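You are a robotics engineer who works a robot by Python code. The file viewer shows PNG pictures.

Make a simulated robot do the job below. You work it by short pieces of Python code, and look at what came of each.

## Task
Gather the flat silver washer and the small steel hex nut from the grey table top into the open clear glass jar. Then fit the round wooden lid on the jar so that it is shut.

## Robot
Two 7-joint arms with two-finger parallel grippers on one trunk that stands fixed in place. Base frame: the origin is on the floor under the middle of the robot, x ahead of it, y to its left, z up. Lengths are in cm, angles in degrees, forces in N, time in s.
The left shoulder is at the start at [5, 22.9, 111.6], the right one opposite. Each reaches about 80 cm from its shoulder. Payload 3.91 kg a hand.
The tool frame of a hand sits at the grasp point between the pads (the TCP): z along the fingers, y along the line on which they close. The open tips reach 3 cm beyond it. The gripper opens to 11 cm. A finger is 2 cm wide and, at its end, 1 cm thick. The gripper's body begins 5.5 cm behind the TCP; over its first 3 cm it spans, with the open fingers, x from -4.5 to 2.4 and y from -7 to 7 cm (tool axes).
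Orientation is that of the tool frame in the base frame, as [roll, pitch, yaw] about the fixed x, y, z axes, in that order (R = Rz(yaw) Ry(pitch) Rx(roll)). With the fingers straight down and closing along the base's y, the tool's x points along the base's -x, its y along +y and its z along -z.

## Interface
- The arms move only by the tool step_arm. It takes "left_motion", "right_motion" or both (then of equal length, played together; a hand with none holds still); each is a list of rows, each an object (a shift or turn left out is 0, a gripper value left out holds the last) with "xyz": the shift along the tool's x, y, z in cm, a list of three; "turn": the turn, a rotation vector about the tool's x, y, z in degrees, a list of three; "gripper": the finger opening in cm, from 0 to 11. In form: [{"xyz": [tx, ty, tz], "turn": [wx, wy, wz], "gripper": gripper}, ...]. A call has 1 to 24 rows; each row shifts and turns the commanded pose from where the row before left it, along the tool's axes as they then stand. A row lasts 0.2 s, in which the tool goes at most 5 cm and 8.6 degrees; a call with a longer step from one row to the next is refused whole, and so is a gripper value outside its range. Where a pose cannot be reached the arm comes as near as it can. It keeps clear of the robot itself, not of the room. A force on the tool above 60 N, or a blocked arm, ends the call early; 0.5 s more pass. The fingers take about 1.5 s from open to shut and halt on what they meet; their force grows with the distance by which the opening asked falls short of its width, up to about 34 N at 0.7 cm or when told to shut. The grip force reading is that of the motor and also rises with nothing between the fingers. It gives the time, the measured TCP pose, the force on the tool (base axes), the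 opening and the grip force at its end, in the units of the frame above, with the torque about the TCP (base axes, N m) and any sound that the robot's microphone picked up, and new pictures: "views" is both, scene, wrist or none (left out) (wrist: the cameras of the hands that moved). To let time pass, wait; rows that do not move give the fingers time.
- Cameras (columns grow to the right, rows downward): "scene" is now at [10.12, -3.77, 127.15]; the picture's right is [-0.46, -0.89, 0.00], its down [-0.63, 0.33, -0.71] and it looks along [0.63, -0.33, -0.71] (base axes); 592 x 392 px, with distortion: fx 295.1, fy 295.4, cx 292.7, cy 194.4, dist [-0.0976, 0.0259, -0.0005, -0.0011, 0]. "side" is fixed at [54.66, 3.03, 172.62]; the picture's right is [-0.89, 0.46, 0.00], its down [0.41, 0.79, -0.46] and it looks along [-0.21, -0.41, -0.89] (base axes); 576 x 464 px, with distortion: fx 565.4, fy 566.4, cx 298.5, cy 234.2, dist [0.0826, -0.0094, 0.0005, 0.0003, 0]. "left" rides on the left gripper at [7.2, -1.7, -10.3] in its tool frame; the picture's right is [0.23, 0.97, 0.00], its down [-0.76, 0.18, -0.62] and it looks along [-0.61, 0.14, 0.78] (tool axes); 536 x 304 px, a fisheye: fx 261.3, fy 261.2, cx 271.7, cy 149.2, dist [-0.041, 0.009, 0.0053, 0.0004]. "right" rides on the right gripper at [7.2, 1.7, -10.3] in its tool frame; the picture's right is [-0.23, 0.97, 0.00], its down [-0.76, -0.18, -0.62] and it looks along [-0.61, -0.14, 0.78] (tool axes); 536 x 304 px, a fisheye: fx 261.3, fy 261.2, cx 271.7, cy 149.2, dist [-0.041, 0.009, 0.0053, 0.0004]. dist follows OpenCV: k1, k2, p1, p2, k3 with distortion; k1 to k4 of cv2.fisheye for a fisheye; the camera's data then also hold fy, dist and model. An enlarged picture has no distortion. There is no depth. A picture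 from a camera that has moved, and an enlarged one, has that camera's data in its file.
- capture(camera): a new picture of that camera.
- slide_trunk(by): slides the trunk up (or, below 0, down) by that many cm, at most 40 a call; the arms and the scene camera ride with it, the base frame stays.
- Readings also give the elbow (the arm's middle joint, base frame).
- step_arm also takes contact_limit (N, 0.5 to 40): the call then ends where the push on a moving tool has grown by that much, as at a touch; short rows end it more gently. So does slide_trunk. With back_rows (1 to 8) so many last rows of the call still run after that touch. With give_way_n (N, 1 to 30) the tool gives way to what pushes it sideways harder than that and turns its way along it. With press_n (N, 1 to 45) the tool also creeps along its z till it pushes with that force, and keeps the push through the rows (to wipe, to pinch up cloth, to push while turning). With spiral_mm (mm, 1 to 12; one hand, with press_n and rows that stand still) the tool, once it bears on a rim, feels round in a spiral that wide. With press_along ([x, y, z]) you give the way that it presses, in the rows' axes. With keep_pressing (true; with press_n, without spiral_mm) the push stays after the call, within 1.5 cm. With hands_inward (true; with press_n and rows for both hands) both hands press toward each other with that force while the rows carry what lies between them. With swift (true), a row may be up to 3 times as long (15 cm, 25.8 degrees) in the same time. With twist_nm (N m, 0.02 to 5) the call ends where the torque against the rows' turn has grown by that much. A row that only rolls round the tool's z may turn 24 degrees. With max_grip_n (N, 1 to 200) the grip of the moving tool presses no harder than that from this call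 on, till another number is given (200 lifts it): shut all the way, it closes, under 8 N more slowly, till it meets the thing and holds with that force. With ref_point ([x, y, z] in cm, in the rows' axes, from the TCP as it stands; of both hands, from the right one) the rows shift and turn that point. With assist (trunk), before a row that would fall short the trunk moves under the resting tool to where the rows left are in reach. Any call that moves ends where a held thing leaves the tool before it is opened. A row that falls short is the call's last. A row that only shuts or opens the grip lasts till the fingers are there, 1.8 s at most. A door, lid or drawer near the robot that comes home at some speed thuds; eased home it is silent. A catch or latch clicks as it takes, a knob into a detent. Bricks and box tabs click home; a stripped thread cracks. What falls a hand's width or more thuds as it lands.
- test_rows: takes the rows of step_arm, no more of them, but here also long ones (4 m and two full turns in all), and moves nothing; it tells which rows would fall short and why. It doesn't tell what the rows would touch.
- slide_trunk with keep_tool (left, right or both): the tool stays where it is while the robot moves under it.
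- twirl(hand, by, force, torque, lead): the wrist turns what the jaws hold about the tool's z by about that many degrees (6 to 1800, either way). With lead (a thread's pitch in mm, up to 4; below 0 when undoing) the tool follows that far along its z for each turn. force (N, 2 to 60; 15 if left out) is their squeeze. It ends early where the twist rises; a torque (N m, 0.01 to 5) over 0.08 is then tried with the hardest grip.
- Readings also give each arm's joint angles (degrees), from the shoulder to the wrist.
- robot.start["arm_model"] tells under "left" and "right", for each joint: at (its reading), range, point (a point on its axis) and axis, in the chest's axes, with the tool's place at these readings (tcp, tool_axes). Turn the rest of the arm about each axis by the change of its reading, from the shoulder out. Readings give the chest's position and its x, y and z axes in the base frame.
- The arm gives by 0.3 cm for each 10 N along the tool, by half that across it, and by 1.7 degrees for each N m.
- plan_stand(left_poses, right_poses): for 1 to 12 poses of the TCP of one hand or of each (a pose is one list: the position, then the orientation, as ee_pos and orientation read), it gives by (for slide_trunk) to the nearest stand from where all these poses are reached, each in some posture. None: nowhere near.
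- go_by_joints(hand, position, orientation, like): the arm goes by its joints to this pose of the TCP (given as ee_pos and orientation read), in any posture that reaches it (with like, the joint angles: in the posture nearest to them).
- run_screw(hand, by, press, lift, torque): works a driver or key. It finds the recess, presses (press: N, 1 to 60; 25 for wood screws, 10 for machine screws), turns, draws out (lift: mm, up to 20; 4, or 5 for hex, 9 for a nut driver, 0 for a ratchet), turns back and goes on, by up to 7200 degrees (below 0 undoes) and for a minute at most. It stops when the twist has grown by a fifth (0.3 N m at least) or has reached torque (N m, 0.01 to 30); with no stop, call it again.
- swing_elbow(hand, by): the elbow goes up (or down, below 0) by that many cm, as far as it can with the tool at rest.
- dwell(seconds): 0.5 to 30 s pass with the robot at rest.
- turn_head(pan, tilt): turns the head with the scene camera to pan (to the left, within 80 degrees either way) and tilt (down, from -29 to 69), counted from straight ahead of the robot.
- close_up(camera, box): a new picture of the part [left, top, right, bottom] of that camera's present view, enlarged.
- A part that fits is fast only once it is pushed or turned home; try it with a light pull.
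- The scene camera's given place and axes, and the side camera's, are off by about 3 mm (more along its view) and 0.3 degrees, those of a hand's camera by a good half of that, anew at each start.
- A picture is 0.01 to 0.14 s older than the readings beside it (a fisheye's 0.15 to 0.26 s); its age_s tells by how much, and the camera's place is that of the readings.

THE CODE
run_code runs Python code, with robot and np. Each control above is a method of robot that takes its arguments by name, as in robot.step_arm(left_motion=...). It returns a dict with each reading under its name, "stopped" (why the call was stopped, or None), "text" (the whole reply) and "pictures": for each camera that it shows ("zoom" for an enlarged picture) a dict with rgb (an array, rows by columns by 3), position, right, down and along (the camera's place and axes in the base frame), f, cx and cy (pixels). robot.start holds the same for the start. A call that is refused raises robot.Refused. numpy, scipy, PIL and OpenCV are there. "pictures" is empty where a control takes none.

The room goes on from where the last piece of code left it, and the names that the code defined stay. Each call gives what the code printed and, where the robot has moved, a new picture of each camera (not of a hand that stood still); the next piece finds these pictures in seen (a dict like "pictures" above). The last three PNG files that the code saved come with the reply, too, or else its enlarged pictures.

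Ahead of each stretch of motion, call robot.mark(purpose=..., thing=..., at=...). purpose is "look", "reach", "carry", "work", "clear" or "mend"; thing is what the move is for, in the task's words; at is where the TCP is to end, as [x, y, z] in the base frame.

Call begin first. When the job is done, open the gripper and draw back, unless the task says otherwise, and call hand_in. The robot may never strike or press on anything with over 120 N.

Request:
begin()

```text
The code runs in /workdir/runs/start0.
t: 0.0
left_ee_pos: [41.6, -0.09, 117.96]
left_orientation: [-179.9, 0.0, -180.0]
left_ft_force: [0.6, 0.3, 0.1]
left_ft_torque: [0.0, 0.02, 0.0]
left_finger_gap: 11.03
left_gripper_force: 0.1
left_joint angles: [114.5, 9.5, -75.4, 77.6, -68.7, 112.1, -104.6]
left_elbow: [32.95, 26.14, 125.01]
right_ee_pos: [25.1, -33.26, 122.48]
right_orientation: [180.0, 0.0, -179.9]
right_ft_force: [0.8, 0.1, -0.1]
right_ft_torque: [0.0, 0.01, -0.01]
right_finger_gap: 11.01
right_gripper_force: 0.1
right_joint angles: [11.7, 120.0, 32.8, 112.2, -41.1, 113.5, -141.0]
right_elbow: [3.25, -49.21, 128.03]
trunk travel left (down, up): [-33.6, 16.7]
chest position: [-0.04, 0.05, 111.51]
chest axes: [[1.0, 0.0, 0.0], [0.0, 1.0, 0.0], [0.0, 0.0, 1.0]]
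head pan, tilt: [-27.7, 45.1]
at 0 s; pictures: scene, right, left, side
```

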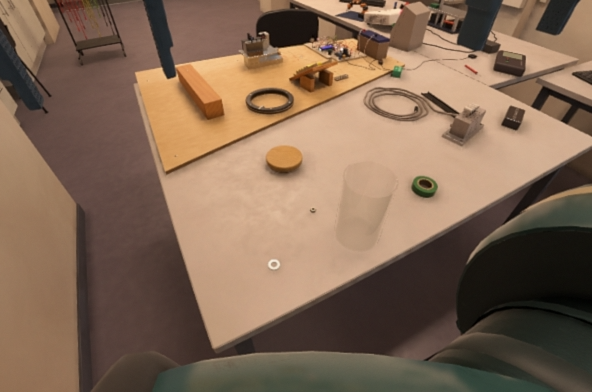

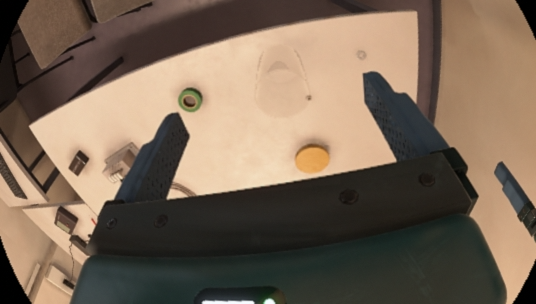

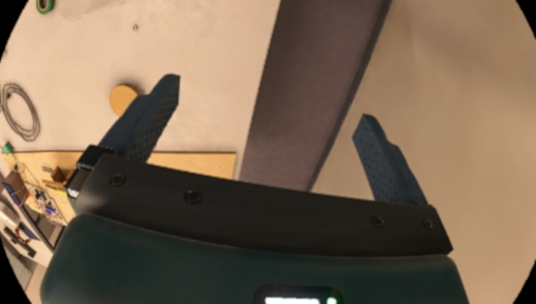

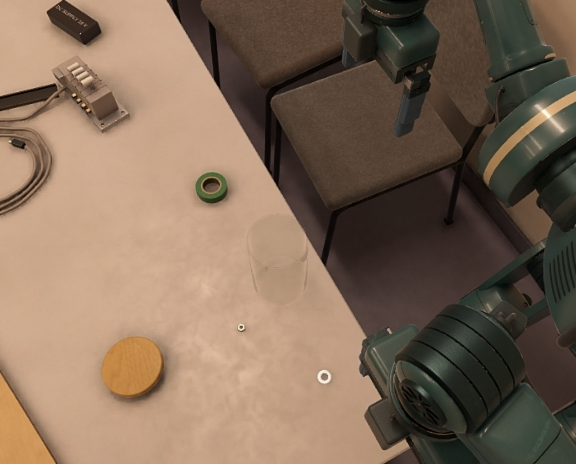

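```python
import cv2
from PIL import Image
S=robot.start
print(S.keys())
for k,p in S['pictures'].items():
    print(k,{a:(b if a!='rgb' else b.shape) for a,b in p.items()})
print(S['arm_model'])
z1=robot.close_up(camera='scene',box=[250,130,410,280])
print({a:(b if a!='rgb' else b.shape) for a,b in z1['pictures']['zoom'].items()})
z2=robot.close_up(camera='side',box=[220,200,360,400])
z3=robot.close_up(camera='scene',box=[255,135,315,185])
```

```text
dict_keys(['stopped', 'text', 't', 'left_ee_pos', 'left_orientation', 'left_ft_force', 'left_ft_torque', 'left_finger_gap', 'left_gripper_force', 'left_joint angles', 'left_elbow', 'right_ee_pos', 'right_orientation', 'right_ft_force', 'right_ft_torque', 'right_finger_gap', 'right_gripper_force', 'right_joint angles', 'right_elbow', 'trunk travel left (down, up)', 'chest position', 'chest axes', 'head pan, tilt', 'pictures', 'arm_model'])
scene {'position': array([ 10.12,  -3.77, 127.15]), 'right': array([-0.4642, -0.8857,  0.    ]), 'down': array([-0.6274,  0.3288, -0.7059]), 'along': array([ 0.6252, -0.3277, -0.7084]), 'f': 295.1, 'cx': 292.7, 'cy': 194.4, 'fy': 295.4, 'dist': array([-0.0976,  0.0259, -0.0005, -0.0011,  0.    ]), 'model': 'radial', 'age_s': 0.043, 'rgb': (392, 592, 3)}
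right {'position': array([ 17.78, -31.66, 132.72]), 'right': array([2.278e-01, 9.737e-01, 5.000e-04]), 'down': array([ 0.7619, -0.1786,  0.6226]), 'along': array([ 0.6063, -0.1415, -0.7826]), 'f': 261.3, 'cx': 271.7, 'cy': 149.2, 'fy': 261.2, 'dist': array([-0.041 ,  0.009 ,  0.0053,  0.0004]), 'model': 'fisheye', 'age_s': 0.209, 'rgb': (304, 536, 3)}
left {'position': array([ 34.33,  -1.76, 128.22]), 'right': array([-2.267e-01,  9.740e-01, -2.000e-04]), 'down': array([0.7616, 0.1773, 0.6234]), 'along': array([ 0.6071,  0.1411, -0.7819]), 'f': 261.3, 'cx': 271.7, 'cy': 149.2, 'fy': 261.2, 'dist': array([-0.041 ,  0.009 ,  0.0053,  0.0004]), 'model': 'fisheye', 'age_s': 0.174, 'rgb': (304, 536, 3)}
side {'position': array([ 54.66,   3.03, 172.62]), 'right': array([-0.8867,  0.4624,  0.    ]), 'down': array([ 0.4098,  0.7858, -0.4633]), 'along': array([-0.2142, -0.4108, -0.8862]), 'f': 565.4, 'cx': 298.5, 'cy': 234.2, 'fy': 566.4, 'dist': array([ 0.0826, -0.0094,  0.0005,  0.0003,  0.    ]), 'model': 'radial', 'age_s': 0.038, 'rgb': (464, 576, 3)}
{'left': {'at': [114.53, 9.55, -75.37, 77.56, -68.66, 112.12, -104.57], 'range': [[-66.0, 170.0], [-23.0, 147.0], [-147.0, 147.0], [2.0, 144.0], [-164.0, 164.0], [-115.0, 115.0], [-172.0, 172.0]], 'point': [[5.0, 16.46, 0.0], [5.0, 22.9, 0.0], [13.34, 24.44, 3.81], [32.89, 26.13, 13.28], [36.87, 18.27, 17.58], [41.63, -0.01, 25.29], [41.63, -0.02, 19.79]], 'axis': [[0.0, -1.0, 0.0], [-0.4152, 0.0, 0.9097], [-0.8971, -0.1659, -0.4094], [0.4398, -0.2491, -0.8628], [-0.2335, 0.896, -0.3777], [0.9678, 0.2517, -0.0011], [0.0007, 0.0015, 1.0]], 'slides': [False, False, False, False, False, False, False], 'tcp': [41.62, -0.04, 6.29], 'tool_axes': [[-1.0, -0.0001, 0.0007], [-0.0001, 1.0, -0.0015], [-0.0007, -0.0015, -1.0]]}, 'right': {'at':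 [11.71, 119.97, 32.8, 112.17, -41.11, 113.51, -140.96], 'range': [[-66.0, 170.0], [-23.0, 147.0], [-147.0, 147.0], [2.0, 144.0], [-164.0, 164.0], [-115.0, 115.0], [-172.0, 172.0]], 'point': [[5.0, -16.46, 0.0], [5.0, -22.9, 0.0], [4.06, -30.96, 4.55], [3.31, -49.21, 16.43], [10.51, -45.07, 21.64], [25.04, -33.29, 29.78], [25.04, -33.29, 24.28]], 'axis': [[0.0, -1.0, 0.0], [-0.9792, 0.0, -0.203], [-0.1014, -0.8662, 0.4892], [-0.6783, 0.4199, 0.603], [0.7123, 0.5775, 0.399], [-0.6298, 0.7767, 0.0], [0.0, 0.0001, -1.0]], 'slides': [False, False, False, False, False, False, False], 'tcp': [25.04, -33.29, 10.78], 'tool_axes': [[-1.0, 0.0, 0.0], [0.0, 1.0, 0.0001], [0.0, 0.0001, -1.0]]}}
{'position': array([ 10.12,  -3.77, 127.15]), 'right': array([-0.4642, -0.8857,  0.    ]), 'down': array([-0.6274,  0.3288, -0.7059]), 'along': array([ 0.6252, -0.3277, -0.7084]), 'f': 755.6, 'cx': 197.1, 'cy': 167.9, 'age_s': 0.043, 'rgb': (393, 592, 3)}
at 0 s; pictures: 002_zoom.png, 003_zoom.png, 004_zoom.png
```

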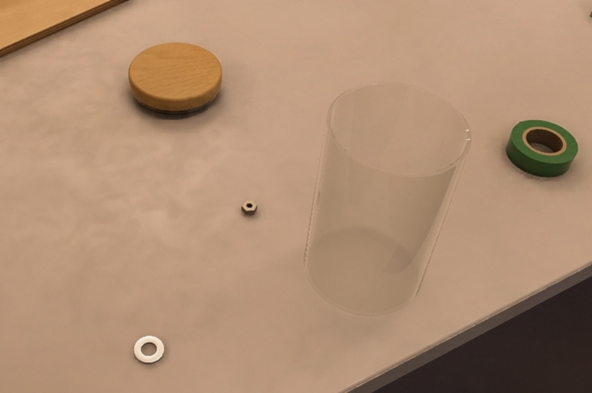

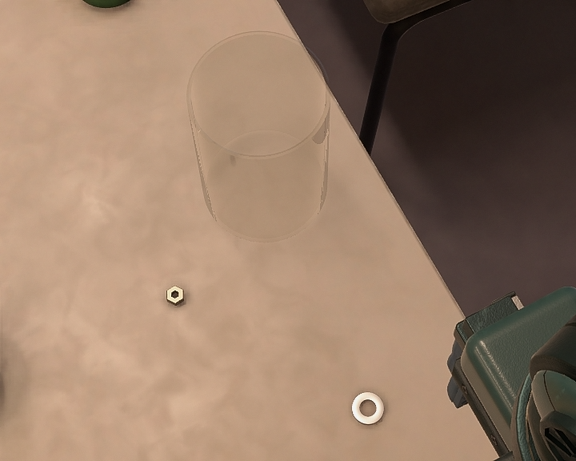

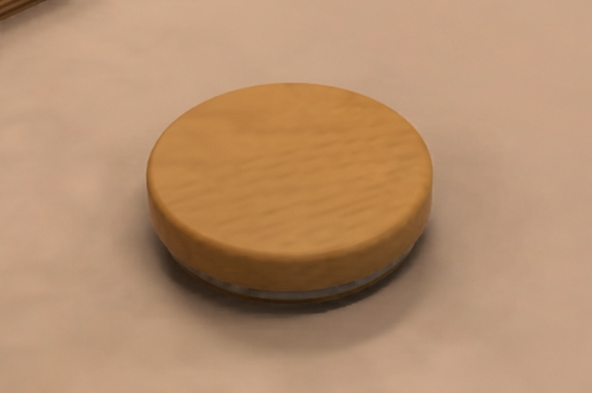

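```python
from scipy.spatial.transform import Rotation as Rot
from scipy.optimize import least_squares
def ray(p,u,v):
    K=np.array([[p['f'],0,p['cx']],[0,p.get('fy',p['f']),p['cy']],[0,0,1.]])
    pt=np.array([[[u,v]]],float)
    if p.get('model')=='fisheye':
        x,y=cv2.fisheye.undistortPoints(pt,K,np.array(p['dist'],float).reshape(4,1))[0,0]
    elif p.get('model')=='radial':
        x,y=cv2.undistortPoints(pt,K,np.array(p['dist'],float))[0,0]
    else:
        x=(u-p['cx'])/p['f']; y=(v-p['cy'])/p['f']
    d=x*np.array(p['right'])+y*np.array(p['down'])+np.array(p['along'])
    return np.array(p['position'],float),d/np.linalg.norm(d)
def proj(p,P):
    P=np.atleast_2d(np.array(P,float))
    Rm=np.array([p['right'],p['down'],p['along']])
    Q=(P-p['position'])@Rm.T
    K=np.array([[p['f'],0,p['cx']],[0,p.get('fy',p['f']),p['cy']],[0,0,1.]])
    if p.get('model')=='fisheye':
        uv,_=cv2.fisheye.projectPoints(Q.reshape(-1,1,3),np.zeros(3),np.zeros(3),K,np.array(p['dist'],float).reshape(4,1))
    elif p.get('model')=='radial':
        uv,_=cv2.projectPoints(Q,np.zeros(3),np.zeros(3),K,np.array(p['dist'],float))
    else:
        uv=Q[:,:2]/Q[:,2:]*p['f']+[p['cx'],p['cy']]
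    return uv.reshape(-1,2)
def tri(rays):
    A=np.zeros((3,3));b=np.zeros(3)
    for o,d in rays:
        M=np.eye(3)-np.outer(d,d);A+=M;b+=M@o
    X=np.linalg.solve(A,b)
    return X,[float(np.linalg.norm(np.cross(X-o,d))) for o,d in rays]
def onz(p,u,v,z):
    o,d=ray(p,u,v);return o+d*(z-o[2])/d[2]
def zoom(cam,box):
    return robot.close_up(camera=cam,box=[int(round(b)) for b in box])['pictures']['zoom']
def save(img,name,scale=1):
    im=Image.fromarray(np.ascontiguousarray(img).astype(np.uint8))
    if scale!=1: im=im.resize((int(im.width*scale),int(im.height*scale)),Image.BICUBIC)
    im.save(name)
Z1=z1['pictures']['zoom'];Z2=z2['pictures']['zoom'];Z3=z3['pictures']['zoom']
print('washer',tri([ray(Z1,149,349.5),ray(Z2,367.5,408)]))
print('nut',tri([ray(Z1,249,205.5),ray(Z2,175,294.5)]))
P=S['pictures']
print('washer',tri([ray(Z1,149,349.5),ray(Z2,367.5,408),ray(P['right'],361.3,54.5)]))
print('nut',tri([ray(Z1,249,205.5),ray(Z2,175,294.5),ray(P['right'],309,97.5),ray(P['left'],135.5,27)]))
Wsc=zoom('scene',[254,250,294,280]);Wsd=zoom('side',[304,360,344,394])
Nsc=zoom('scene',[293,196,333,226]);Nsd=zoom('side',[221,311,261,345])
save(np.hstack([Wsc['rgb'][:390],Wsd['rgb'][40:430]]),'w.png')
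save(np.hstack([Nsc['rgb'][:390],Nsd['rgb'][40:430]]),'n.png')
for p in (Wsc,Wsd,Nsc,Nsd): print(p['f'],p['cx'],p['cy'],p['rgb'].shape)
```

```text
washer (array([ 39.91607389, -15.42385014,  75.27391376]), [0.2864091254513992, 0.2864091254513936])
nut (array([ 48.94031923, -29.75873537,  75.82346303]), [0.2722159040932981, 0.27221590409330293])
washer (array([ 39.67895279, -15.2694936 ,  75.42176896]), [0.21274278533035323, 0.4800040665223694, 0.4357234808833887])
nut (array([ 48.8116081 , -29.50925807,  75.45139622]), [0.3151915266746231, 0.6273626571780291, 0.4293566752895528, 0.5043899003992778])
3775.7 536.9 -713.2 (393, 592, 3)
7793.4 -61.9 -1722.7 (461, 576, 3)
3855.5 29.7 -21.4 (393, 592, 3)
7717.9 1070.1 -1043.3 (461, 576, 3)
at 0 s; pictures: w.png, n.png
```

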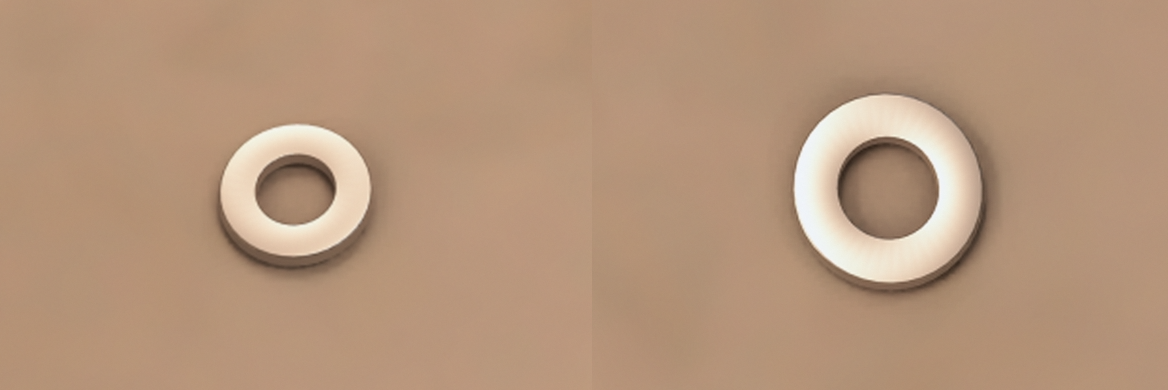

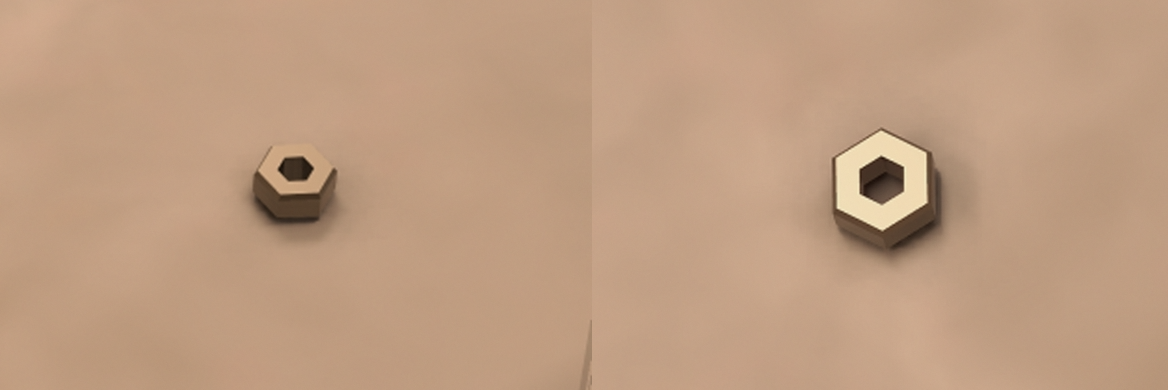

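```python
Wr=zoom('right',[341,42,381,66]);Nr=zoom('right',[289,85,329,109]);Nl=zoom('left',[115,15,155,39])
save(np.hstack([Wr['rgb'],Nr['rgb'],Nl['rgb']]),'a.png')
for p in (Wr,Nr,Nl): print(p['f'],p['cx'],p['cy'],p['rgb'].shape,p['along'])
Jsc=zoom('scene',[320,152,412,258]);Jsd=zoom('side',[232,205,322,315]);Jr=zoom('right',[240,35,325,125])
def enh(im):
    g=im.astype(float);lo,hi=np.percentile(g.mean(2),[25,99.8]);
    g=g.mean(2)
    b=cv2.GaussianBlur(g,(0,0),8)
    return np.dstack([np.clip(128+(g-b)*9,0,255)]*3)
save(np.hstack([Jsc['rgb'],enh(Jsc['rgb'])]),'b.png',1.5)
save(np.hstack([Jsd['rgb'],enh(Jsd['rgb'])]),'c.png',1.5)
```

```text
1999.5 -496.9 1081.0 (536, 536, 3) [ 0.6063 -0.1415 -0.7826]
1999.5 -27.7 679.8 (536, 536, 3) [ 0.6063 -0.1415 -0.7826]
1984.4 1572.3 1431.5 (536, 536, 3) [ 0.6071  0.1411 -0.7819]
at 0 s; pictures: a.png, b.png, c.png
```

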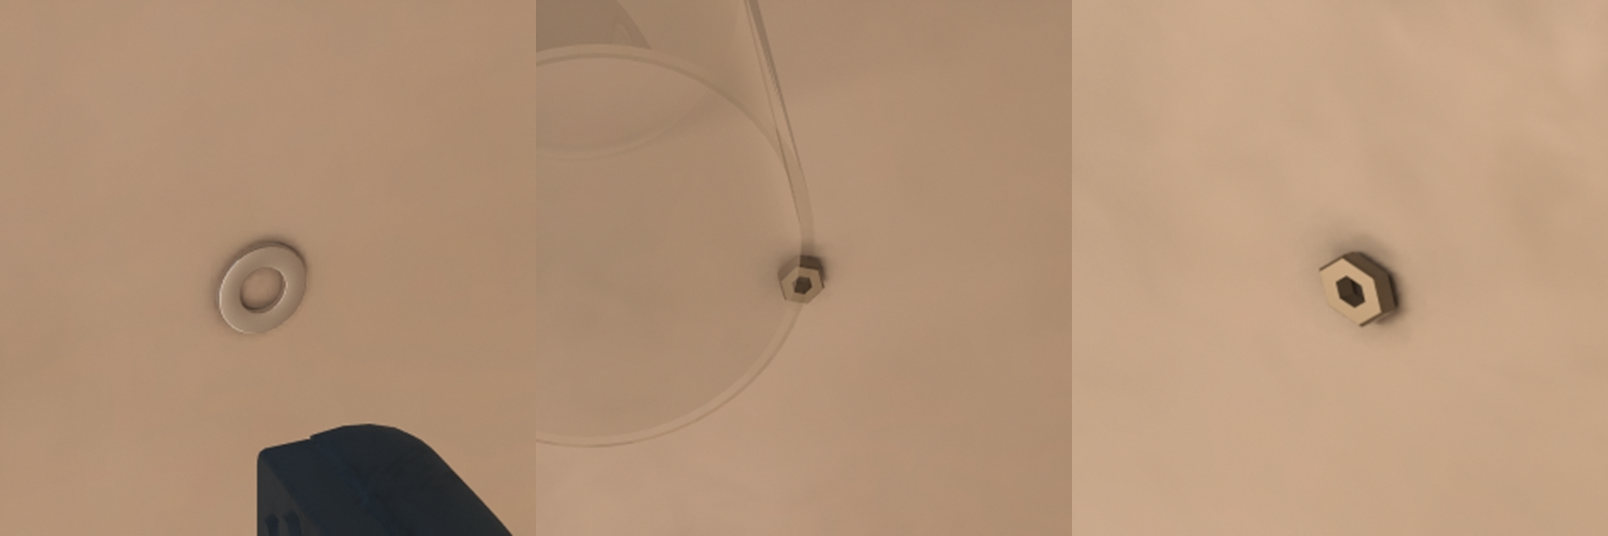

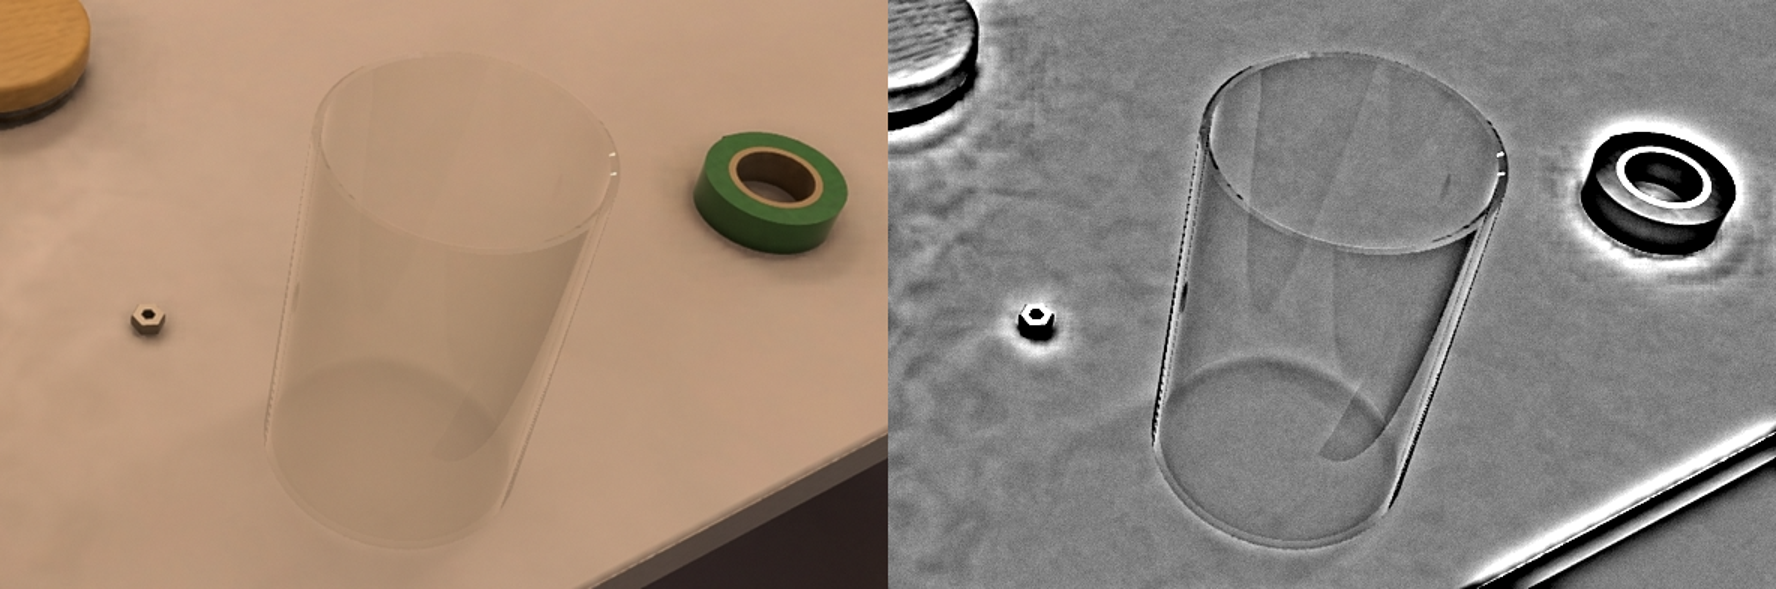

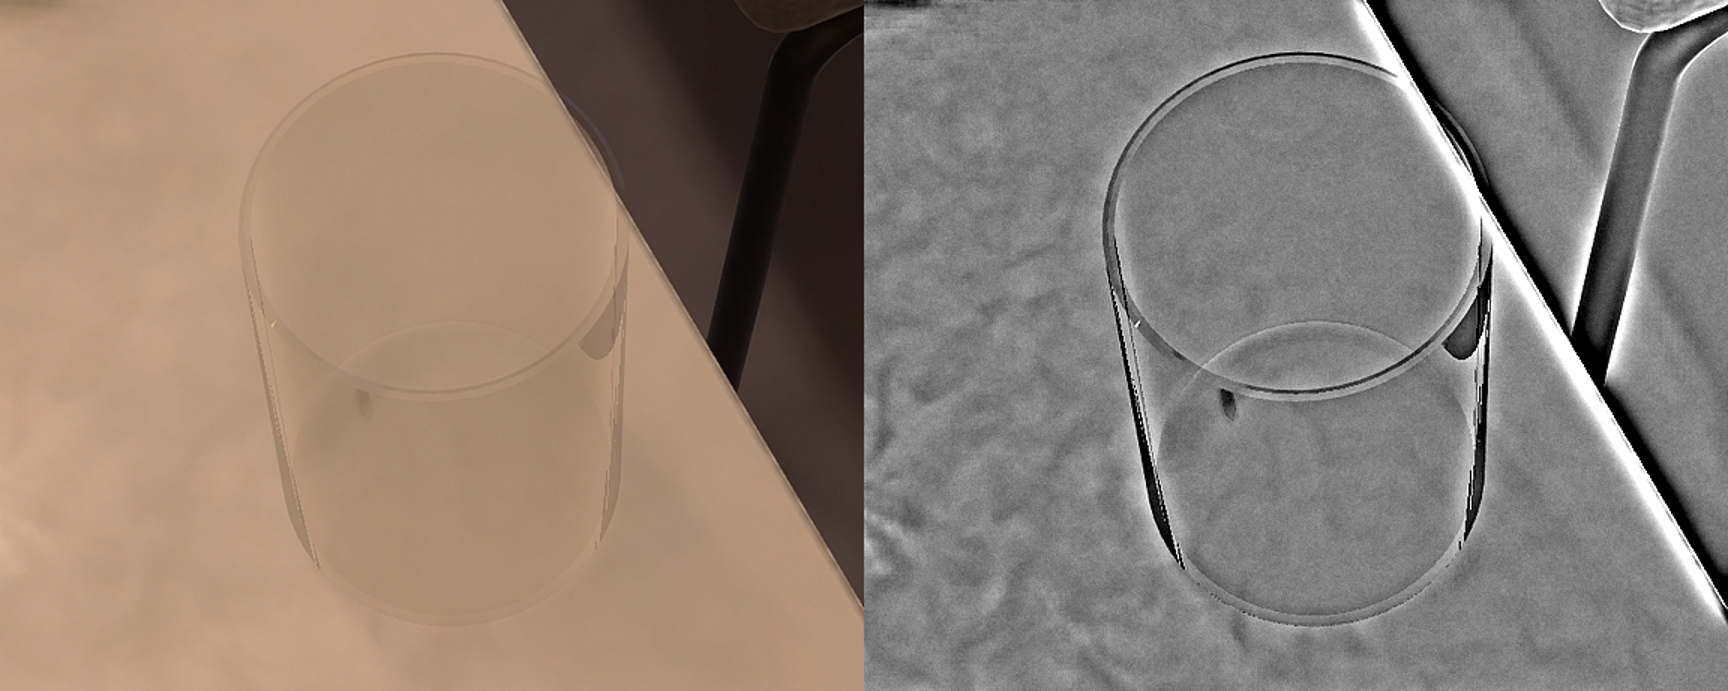

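```python
save(np.hstack([Jr['rgb'],enh(Jr['rgb'])]),'a.png',1.5)
Lsd=zoom('side',[95,330,170,405]);Lr=zoom('right',[288,138,338,180])
save(np.hstack([Lsd['rgb'],Lr['rgb'][:461]]),'b.png',1.5)
save(Z3['rgb'],'c.png',2)
Wrays=[ray(Wsc,295.5,189.5),ray(Wsd,888-592,188+40),ray(Wr,262.5,290)]
Nrays=[ray(Nsc,295.5,169),ray(Nsd,881.5-592,180.5+40),ray(Nr,802-536,285.5),ray(Nl,1350.5-1072,291)]
print(tri(Wrays),tri(Nrays))
for z in (75.0,75.25,75.5):
    print(z,[np.round(o+d*(z-o[2])/d[2],2)[:2] for o,d in Wrays])
    print(z+.4,[np.round(o+d*(z+.4-o[2])/d[2],2)[:2] for o,d in Nrays])
```

```text
(array([ 39.73909618, -15.25527711,  75.63064113]), [0.1836610505930334, 0.41798069803776594, 0.3000307233543567]) (array([ 48.86685929, -29.53369163,  75.73787252]), [0.11675240105723007, 0.5271647306276742, 0.3085645120468335, 0.3218031642139382])
75.0 [array([ 40.14, -15.21]), array([ 39.82, -15.76]), array([ 39.74, -14.89])]
75.4 [array([ 49.26, -29.71]), array([ 48.86, -30.21]), array([ 48.77, -29.33]), array([ 49.03, -29.37])]
75.25 [array([ 39.99, -15.16]), array([ 39.86, -15.71]), array([ 39.65, -14.96])]
75.65 [array([ 49.08, -29.58]), array([ 48.87, -30.12]), array([ 48.64, -29.34]), array([ 48.96, -29.23])]
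75.5 [array([ 39.85, -15.1 ]), array([ 39.9 , -15.66]), array([ 39.55, -15.03])]
75.9 [array([ 48.89, -29.46]), array([ 48.89, -30.03]), array([ 48.5 , -29.35]), array([ 48.89, -29.1 ])]
at 0 s; pictures: a.png, b.png, c.png
```

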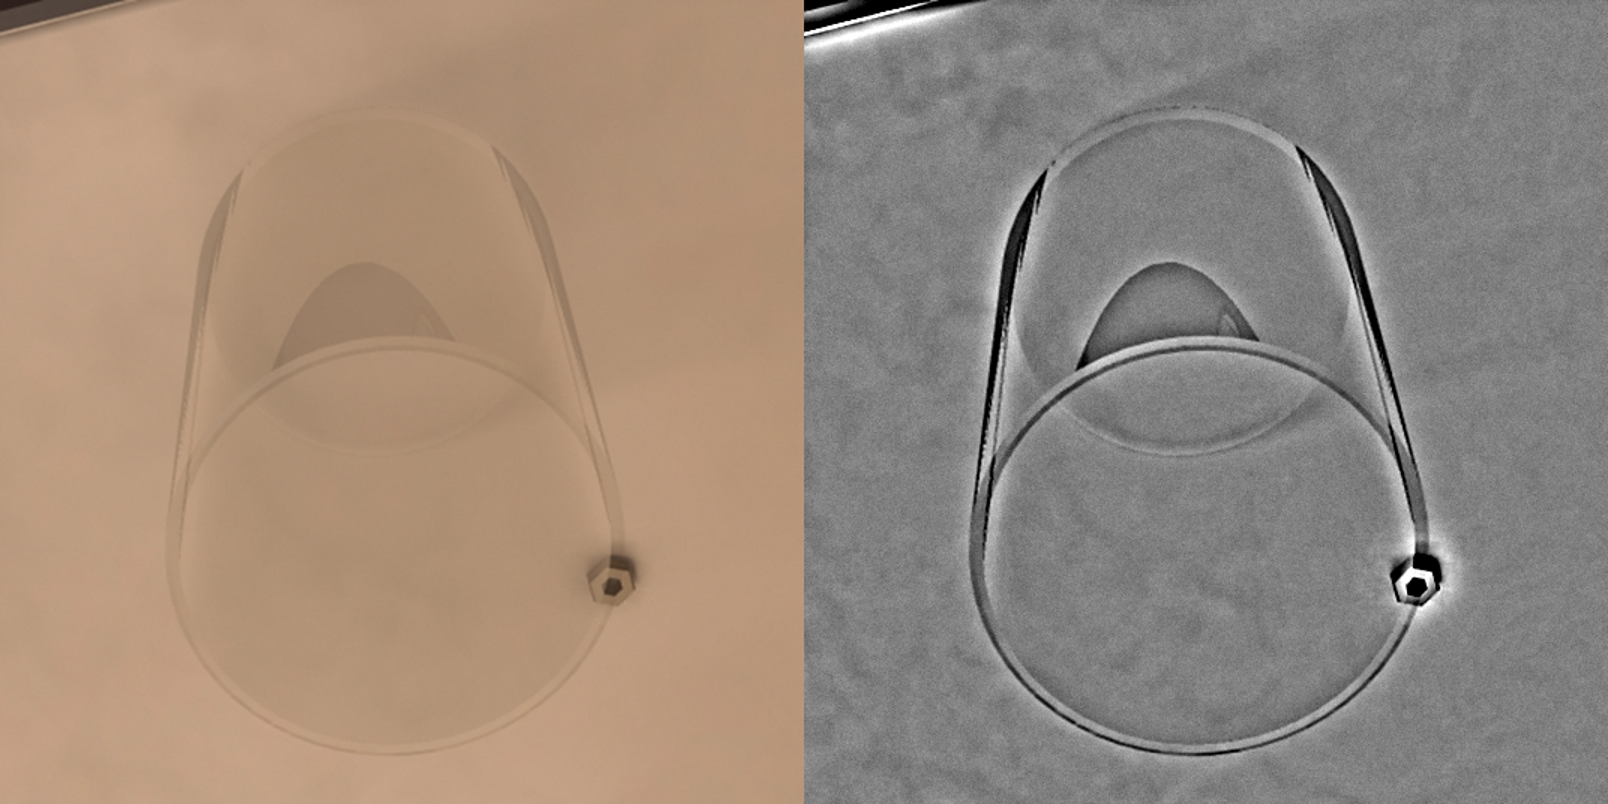

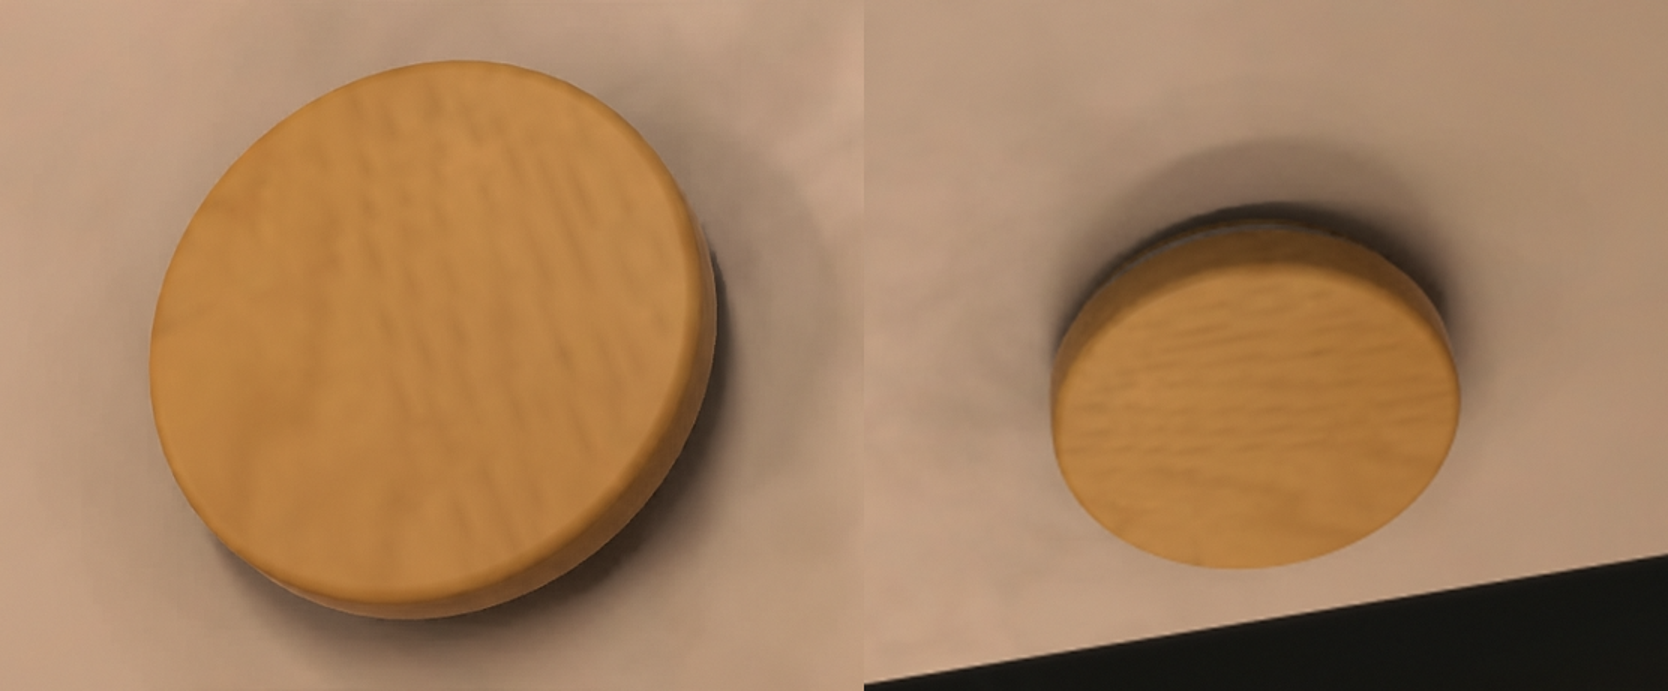

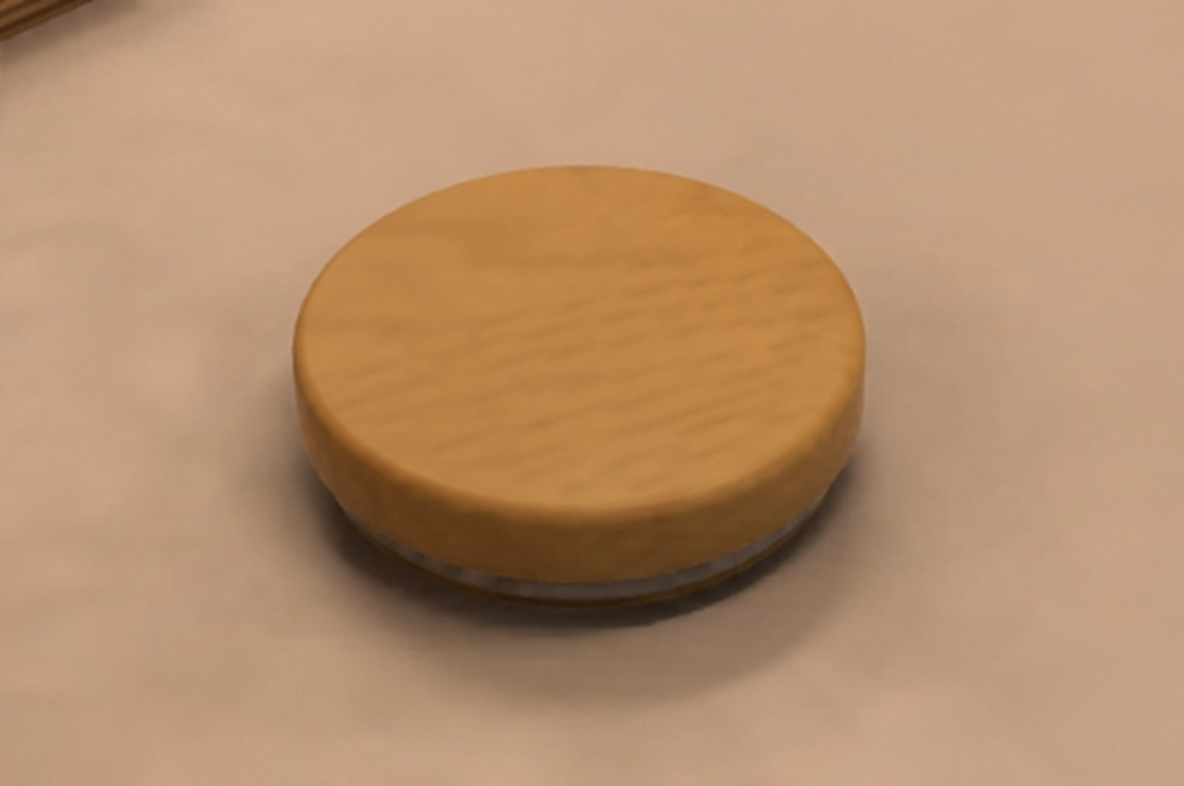

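```python
def circ(p,pts,z):
    Q=np.array([onz(p,u,v,z)[:2] for u,v in pts])
    A=np.c_[2*Q,np.ones(len(Q))];s=np.linalg.lstsq(A,(Q**2).sum(1),rcond=None)[0]
    r=np.sqrt(s[2]+s[0]**2+s[1]**2)
    return np.round([s[0],s[1],r,np.std(np.linalg.norm(Q-s[:2],axis=1))],3)
f=lambda L,s=1.5,ox=0:[((u-ox+.5)/s-.5,(v+.5)/s-.5) for u,v in L]
rim_r=f([(166,545),(400,336),(625,535),(390,756)])
rim_sd=f([(239,226),(435,52),(629,228),(435,401)])
rim_sc=f([(313,130),(445,52),(620,172),(497,255)])
bot_r=f([(372,106),(243,168),(492,146),(204,240),(548,232)])
bot_sd=f([(449,626),(317,568),(598,548),(288,510),(619,490)])
bot_sc=f([(400,549),(265,440),(502,508)])
for z in (88,89,89.5,90,90.5,91):
    print(z,circ(Jr,rim_r,z),circ(Jsd,rim_sd,z),circ(Jsc,rim_sc,z))
for z in (75,75.3):
    print(z,circ(Jr,bot_r,z),circ(Jsd,bot_sd,z),circ(Jsc,bot_sc,z))
lid_sc=f([(293,345),(585,165),(865,335),(580,517)],2)
lid_sd=f([(150,365),(460,60),(704,290),(400,604)])
lid_r=f([(1054,425),(1270,264),(1461,400),(1245,569)],1.5,864)
for z in (77,77.5,78):
    print(z,circ(Lr,lid_r,z),circ(Lsd,lid_sd,z),circ(Z3,lid_sc,z))
# nut corners
nc=[(881.5,128),(931,153),(933,205),(883,232),(834,208),(833,156)]
Q=np.array([onz(Nsd,u-592,v+40,75.7) for u,v in nc]);c=Q.mean(0)
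print([(round(np.degrees(np.arctan2(*(q-c)[1::-1])),1),round(np.linalg.norm(q-c),2)) for q in Q])
print(circ(Wsd,[(794-592,228),(982-592,228),(888-592,134),(888-592,323)],75.3))
```

```text
88 [ 4.0105e+01 -3.4719e+01  5.3880e+00  1.0000e-03] [ 3.7890e+01 -3.6825e+01  5.2060e+00  1.0000e-02] [ 4.1469e+01 -3.7740e+01  5.4850e+00  7.0000e-03]
89 [ 3.9606e+01 -3.4651e+01  5.2680e+00  1.0000e-03] [ 3.8088e+01 -3.6354e+01  5.1450e+00  1.0000e-02] [ 4.0669e+01 -3.6873e+01  5.3450e+00  7.0000e-03]
89.5 [ 3.9356e+01 -3.4616e+01  5.2080e+00  1.0000e-03] [ 3.8187e+01 -3.6119e+01  5.1140e+00  1.0000e-02] [ 4.0268e+01 -3.6439e+01  5.2750e+00  7.0000e-03]
90 [ 3.9107e+01 -3.4582e+01  5.1470e+00  1.0000e-03] [ 3.8286e+01 -3.5883e+01  5.0830e+00  1.0000e-02] [ 3.9868e+01 -3.6005e+01  5.2050e+00  7.0000e-03]
90.5 [ 3.8857e+01 -3.4548e+01  5.0870e+00  1.0000e-03] [ 3.8385e+01 -3.5648e+01  5.0530e+00  1.0000e-02] [ 3.9467e+01 -3.5571e+01  5.1350e+00  7.0000e-03]
91 [ 3.8608e+01 -3.4514e+01  5.0270e+00  1.0000e-03] [ 3.8484e+01 -3.5412e+01  5.0220e+00  1.0000e-02] [ 3.9067e+01 -3.5137e+01  5.0650e+00  6.0000e-03]
75 [ 3.8457e+01 -3.4476e+01  4.9770e+00  1.0000e-03] [ 3.8494e+01 -3.5403e+01  5.0200e+00  1.7000e-02] [ 38.899 -34.952   5.016   0.   ]
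75.3 [ 3.8349e+01 -3.4461e+01  4.9510e+00  1.0000e-03] [ 3.8544e+01 -3.5285e+01  5.0040e+00  1.7000e-02] [ 38.734 -34.772   4.987   0.   ]
77 [ 6.7834e+01 -3.1301e+01  4.9830e+00  5.0000e-03] [ 6.7905e+01 -3.2203e+01  5.0150e+00  4.0000e-03] [ 6.8668e+01 -3.1799e+01  5.0350e+00  7.0000e-03]
77.5 [ 6.7385e+01 -3.1304e+01  4.9380e+00  5.0000e-03] [ 6.7836e+01 -3.2019e+01  4.9890e+00  4.0000e-03] [ 6.8084e+01 -3.1519e+01  4.9840e+00  7.0000e-03]
78 [ 6.6936e+01 -3.1307e+01  4.8930e+00  5.0000e-03] [ 6.7767e+01 -3.1834e+01  4.9620e+00  3.0000e-03] [ 6.7501e+01 -3.1240e+01  4.9340e+00  7.0000e-03]
[(np.float64(-113.7), np.float64(0.71)), (np.float64(-176.5), np.float64(0.72)), (np.float64(126.0), np.float64(0.75)), (np.float64(65.6), np.float64(0.7)), (np.float64(3.9), np.float64(0.72)), (np.float64(-53.9), np.float64(0.74))]
[ 3.9865e+01 -1.5701e+01  1.1730e+00  2.0000e-03]
at 0 s; pictures: none, as the robot has not moved
```

```python
np.set_printoptions(suppress=True,precision=3)
Hs=zoom('side',[325,0,465,145])
def pose(r,h='right'):
    return np.array(r[h+'_ee_pos'],float),Rot.from_euler('xyz',r[h+'_orientation'],degrees=True).as_matrix()
p0,R0=pose(S)
im=cv2.resize(Hs['rgb'],None,fx=2,fy=2,interpolation=cv2.INTER_CUBIC)
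im=np.clip(im.astype(float)*1.6,0,255).astype(np.uint8)
def poly(im,p,Pts,col,s=2,closed=True):
    uv=(proj(p,Pts)+.5)*s-.5
    cv2.polylines(im,[np.round(uv*16).astype(np.int32)],closed,col,1,cv2.LINE_AA,4)
for z,col in((-5.5,(255,0,0)),(-8.5,(255,255,0)),(-13,(0,255,0))):
    poly(im,Hs,[p0+R0@np.array([x,y,z]) for x,y in[(-4.5,-7),(2.4,-7),(2.4,7),(-4.5,7)]],col)
poly(im,Hs,[p0+R0@np.array([x,5.5,z]) for x,z in[(-1,-3),(1,-3),(1,3),(-1,3)]],(255,0,255))
save(im,'a.png')
Hl=zoom('side',[345,290,545,464]);save(np.clip(Hl['rgb']*1.6,0,255),'b.png',2)
F1=zoom('right',[110,100,210,210]);F2=zoom('right',[350,60,450,170])
ims=[]
for F,y in((F1,-5.5),(F2,5.5)):
    im=np.clip(cv2.resize(F['rgb'],None,fx=1.5,fy=1.5,interpolation=cv2.INTER_CUBIC)*1.5,0,255).astype(np.uint8)
    poly(im,F,[p0+R0@np.array([x,y,z]) for x,z in[(-1,0),(1,0),(1,3),(-1,3)]],(255,0,255),1.5)
    ims.append(im)
save(np.hstack(ims),'c.png')
```

```text
at 0 s; pictures: a.png, b.png, c.png
```

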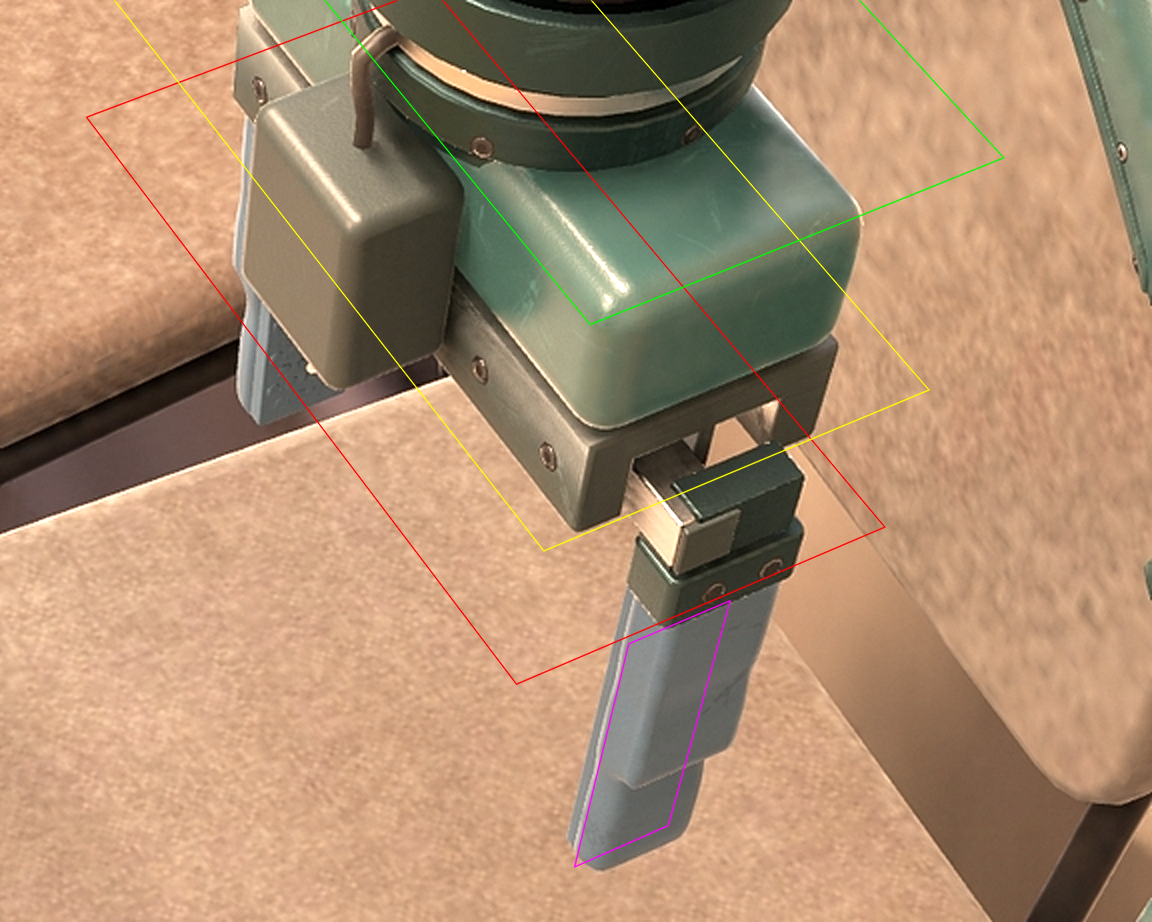

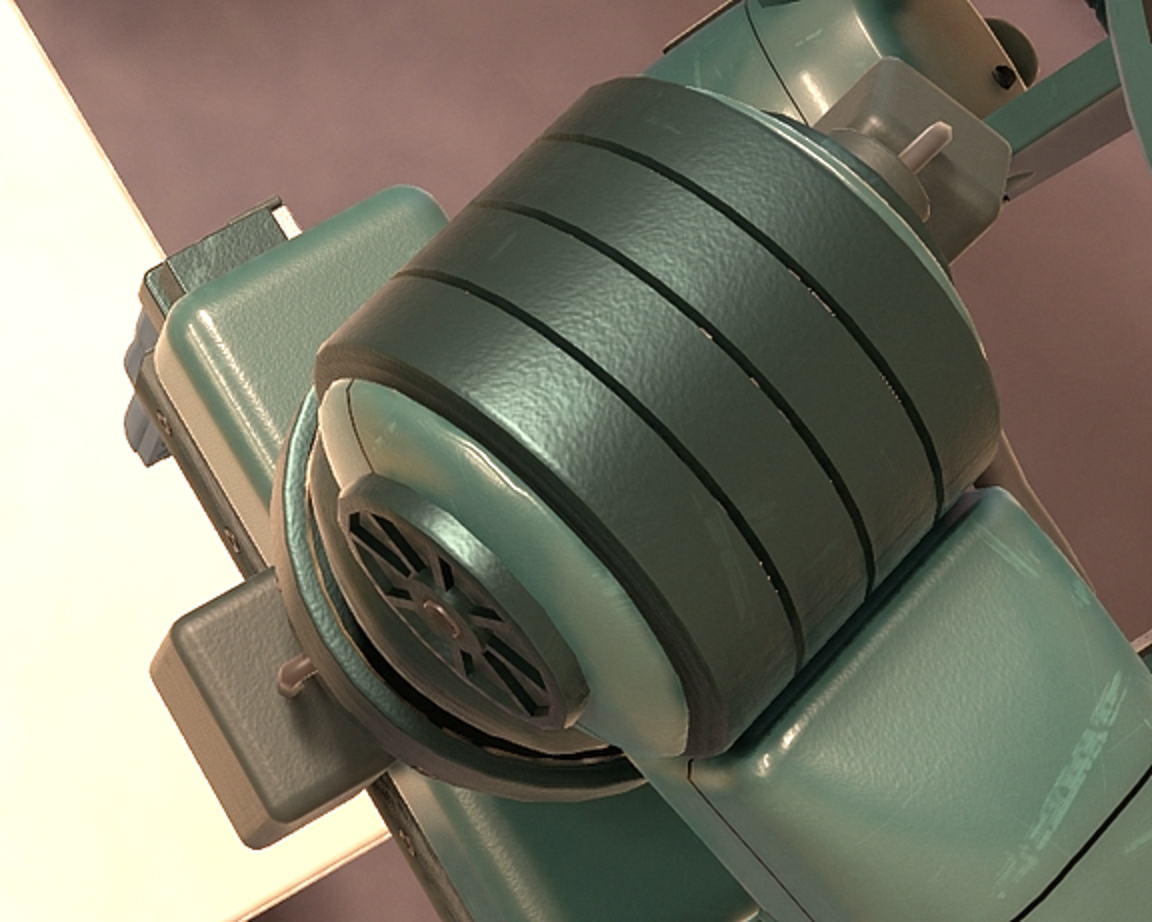

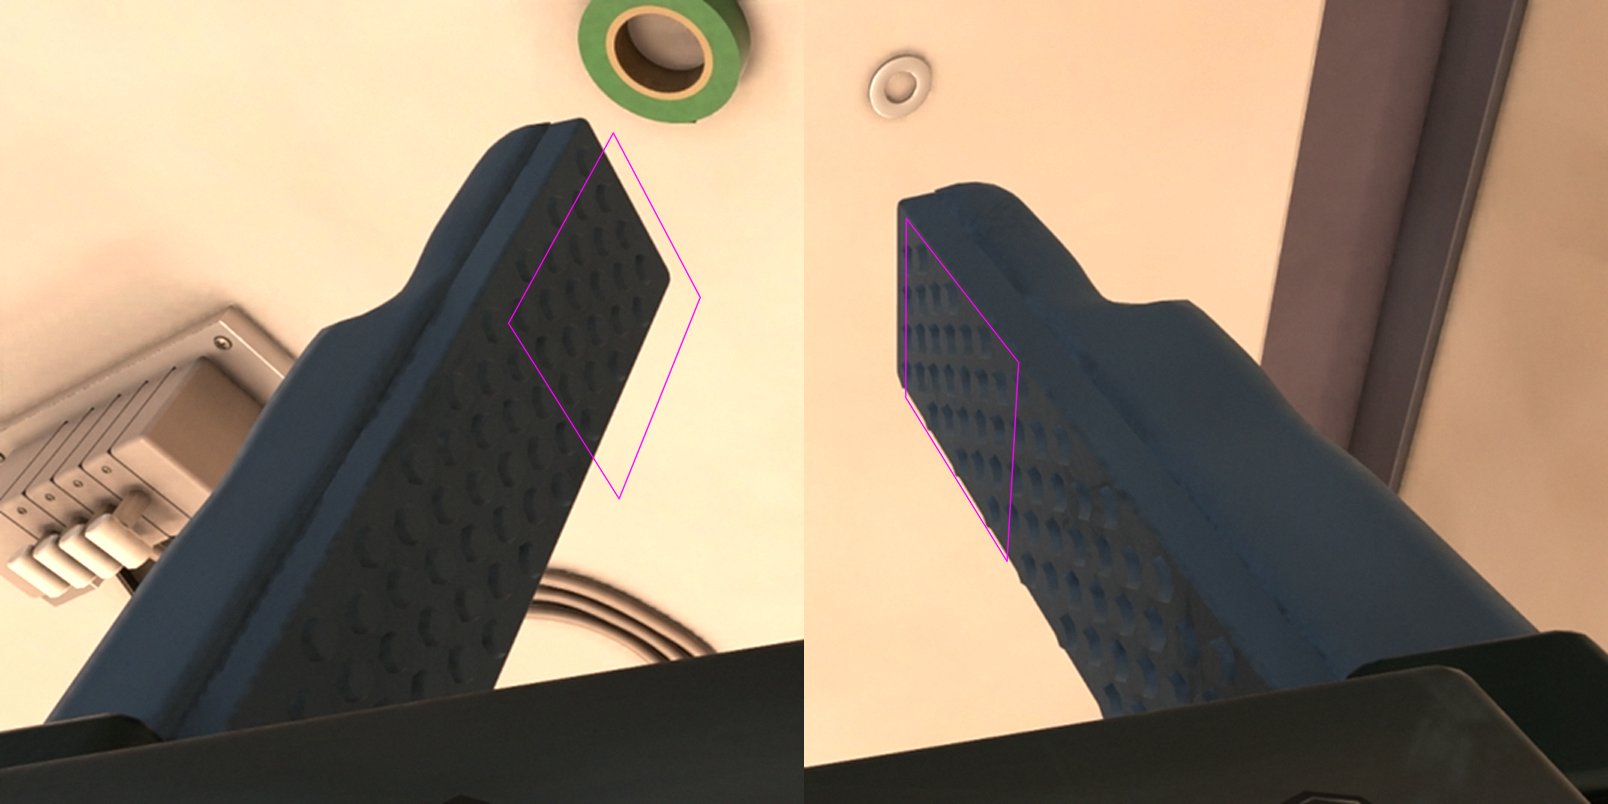

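```python
from scipy.spatial.transform import Slerp
from scipy.interpolate import CubicSpline, PchipInterpolator
def Rdown(xdir,lean=0):
    # tool x points to azimuth xdir; lean>0: fingers point toward +x azimuth
    a=np.radians(xdir);x=np.array([np.cos(a),np.sin(a),0]);z=np.array([0,0,-1.]);y=np.cross(z,x)
    return np.c_[x,y,z]@Rot.from_euler('y',lean,degrees=True).as_matrix()
def rows_from(p,R,poses):
    rows=[]
    for q in poses:
        p1,R1=np.array(q[0],float),q[1]
        r={'xyz':[float(v) for v in R.T@(p1-p)],'turn':[float(v) for v in Rot.from_matrix(R.T@R1).as_rotvec(degrees=True)]}
        if len(q)>2 and q[2] is not None: r['gripper']=float(q[2])
        rows.append(r);p,R=p1,R1
    return rows
def bez(C,t):
    C=[np.array(c,float) for c in C]
    while len(C)>1: C=[a*(1-t)+b*t for a,b in zip(C[:-1],C[1:])]
    return C[0]
def curve(C,Ra,Rb,n,g=None,rspan=(0,1),ease=0.5):
    T=np.linspace(0,1,400);Pp=np.array([bez(C,t) for t in T]);L=np.r_[0,np.cumsum(np.linalg.norm(np.diff(Pp,axis=0),axis=1))];L/=L[-1]
    sl=Slerp([0,1],Rot.from_matrix([Ra,Rb]));out=[]
    for i in range(1,n+1):
        u=i/n;s=(1-ease)*u+ease*(3*u*u-2*u**3)
        q=np.clip((s-rspan[0])/(rspan[1]-rspan[0]),0,1)
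        out.append((bez(C,np.interp(s,L,T)),sl(q).as_matrix(),None if g is None else g[0]+(g[1]-g[0])*min(1,u*1.3)))
    return out
def stat(rows): return len(rows),round(max(np.linalg.norm(r['xyz']) for r in rows),2),round(max(np.linalg.norm(r['turn']) for r in rows),2)
W=np.array([39.75,-15.15,75.5]);N=np.array([48.87,-29.45,75.9]);J=np.array([38.7,-34.85,91.2]);L=np.array([67.6,-31.5,77.7])
RW=Rdown(65)
seq=[([39.75,-15.15,86],RW),([39.75,-15.15,78.2],RW),([39.5,-22,97],RW),([38.7,-34.85,97],RW),([38.7,-34.85,86.7],RW),([38.7,-34.85,97],RW),([48.9,-29.5,97],RW),([48.9,-29.5,78.2],RW),([48.9,-29.5,97],RW),([38.7,-34.85,97],RW)]
for lean in (0,10,15,20,25):
    RL=Rdown(0,lean)
    s2=seq+[([66.6,-31.5,86],RL),([66.8,-31.5,79],RL),([60,-32,96],RL),([38,-34.85,97],RL),([38,-34.85,93.5],RL)]
    print(lean,robot.test_rows(right_motion=rows_from(p0,R0,s2))['text'])
```

```text
0 right hand would fall short: row 2, 3, 8, 11, 12, 13 (row 2: joint 1, 2 at its end (1 is at the shoulder); short by 7.7 cm and 0.0 degrees; another posture of the arm reaches the last pose; with assist the robot looks for a place from which the rows are in reach)
10 right hand would fall short: row 2, 3, 8, 11, 12, 13 (row 2: joint 1, 2 at its end (1 is at the shoulder); short by 7.7 cm and 0.0 degrees; another posture of the arm reaches the last pose; with assist the robot looks for a place from which the rows are in reach)
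15 right hand would fall short: row 2, 3, 8, 11, 12, 13 (row 2: joint 1, 2 at its end (1 is at the shoulder); short by 7.7 cm and 0.0 degrees; another posture of the arm reaches the last pose; with assist the robot looks for a place from which the rows are in reach)
20 right hand would fall short: row 2, 3, 8, 11, 12, 13 (row 2: joint 1, 2 at its end (1 is at the shoulder); short by 7.7 cm and 0.0 degrees; another posture of the arm reaches the last pose; with assist the robot looks for a place from which the rows are in reach)
25 right hand would fall short: row 2, 3, 8, 11, 12, 13 (row 2: joint 1, 2 at its end (1 is at the shoulder); short by 7.7 cm and 0.0 degrees; another posture of the arm reaches the last pose; with assist the robot looks for a place from which the rows are in reach)
at 0 s; pictures: scene, side
```

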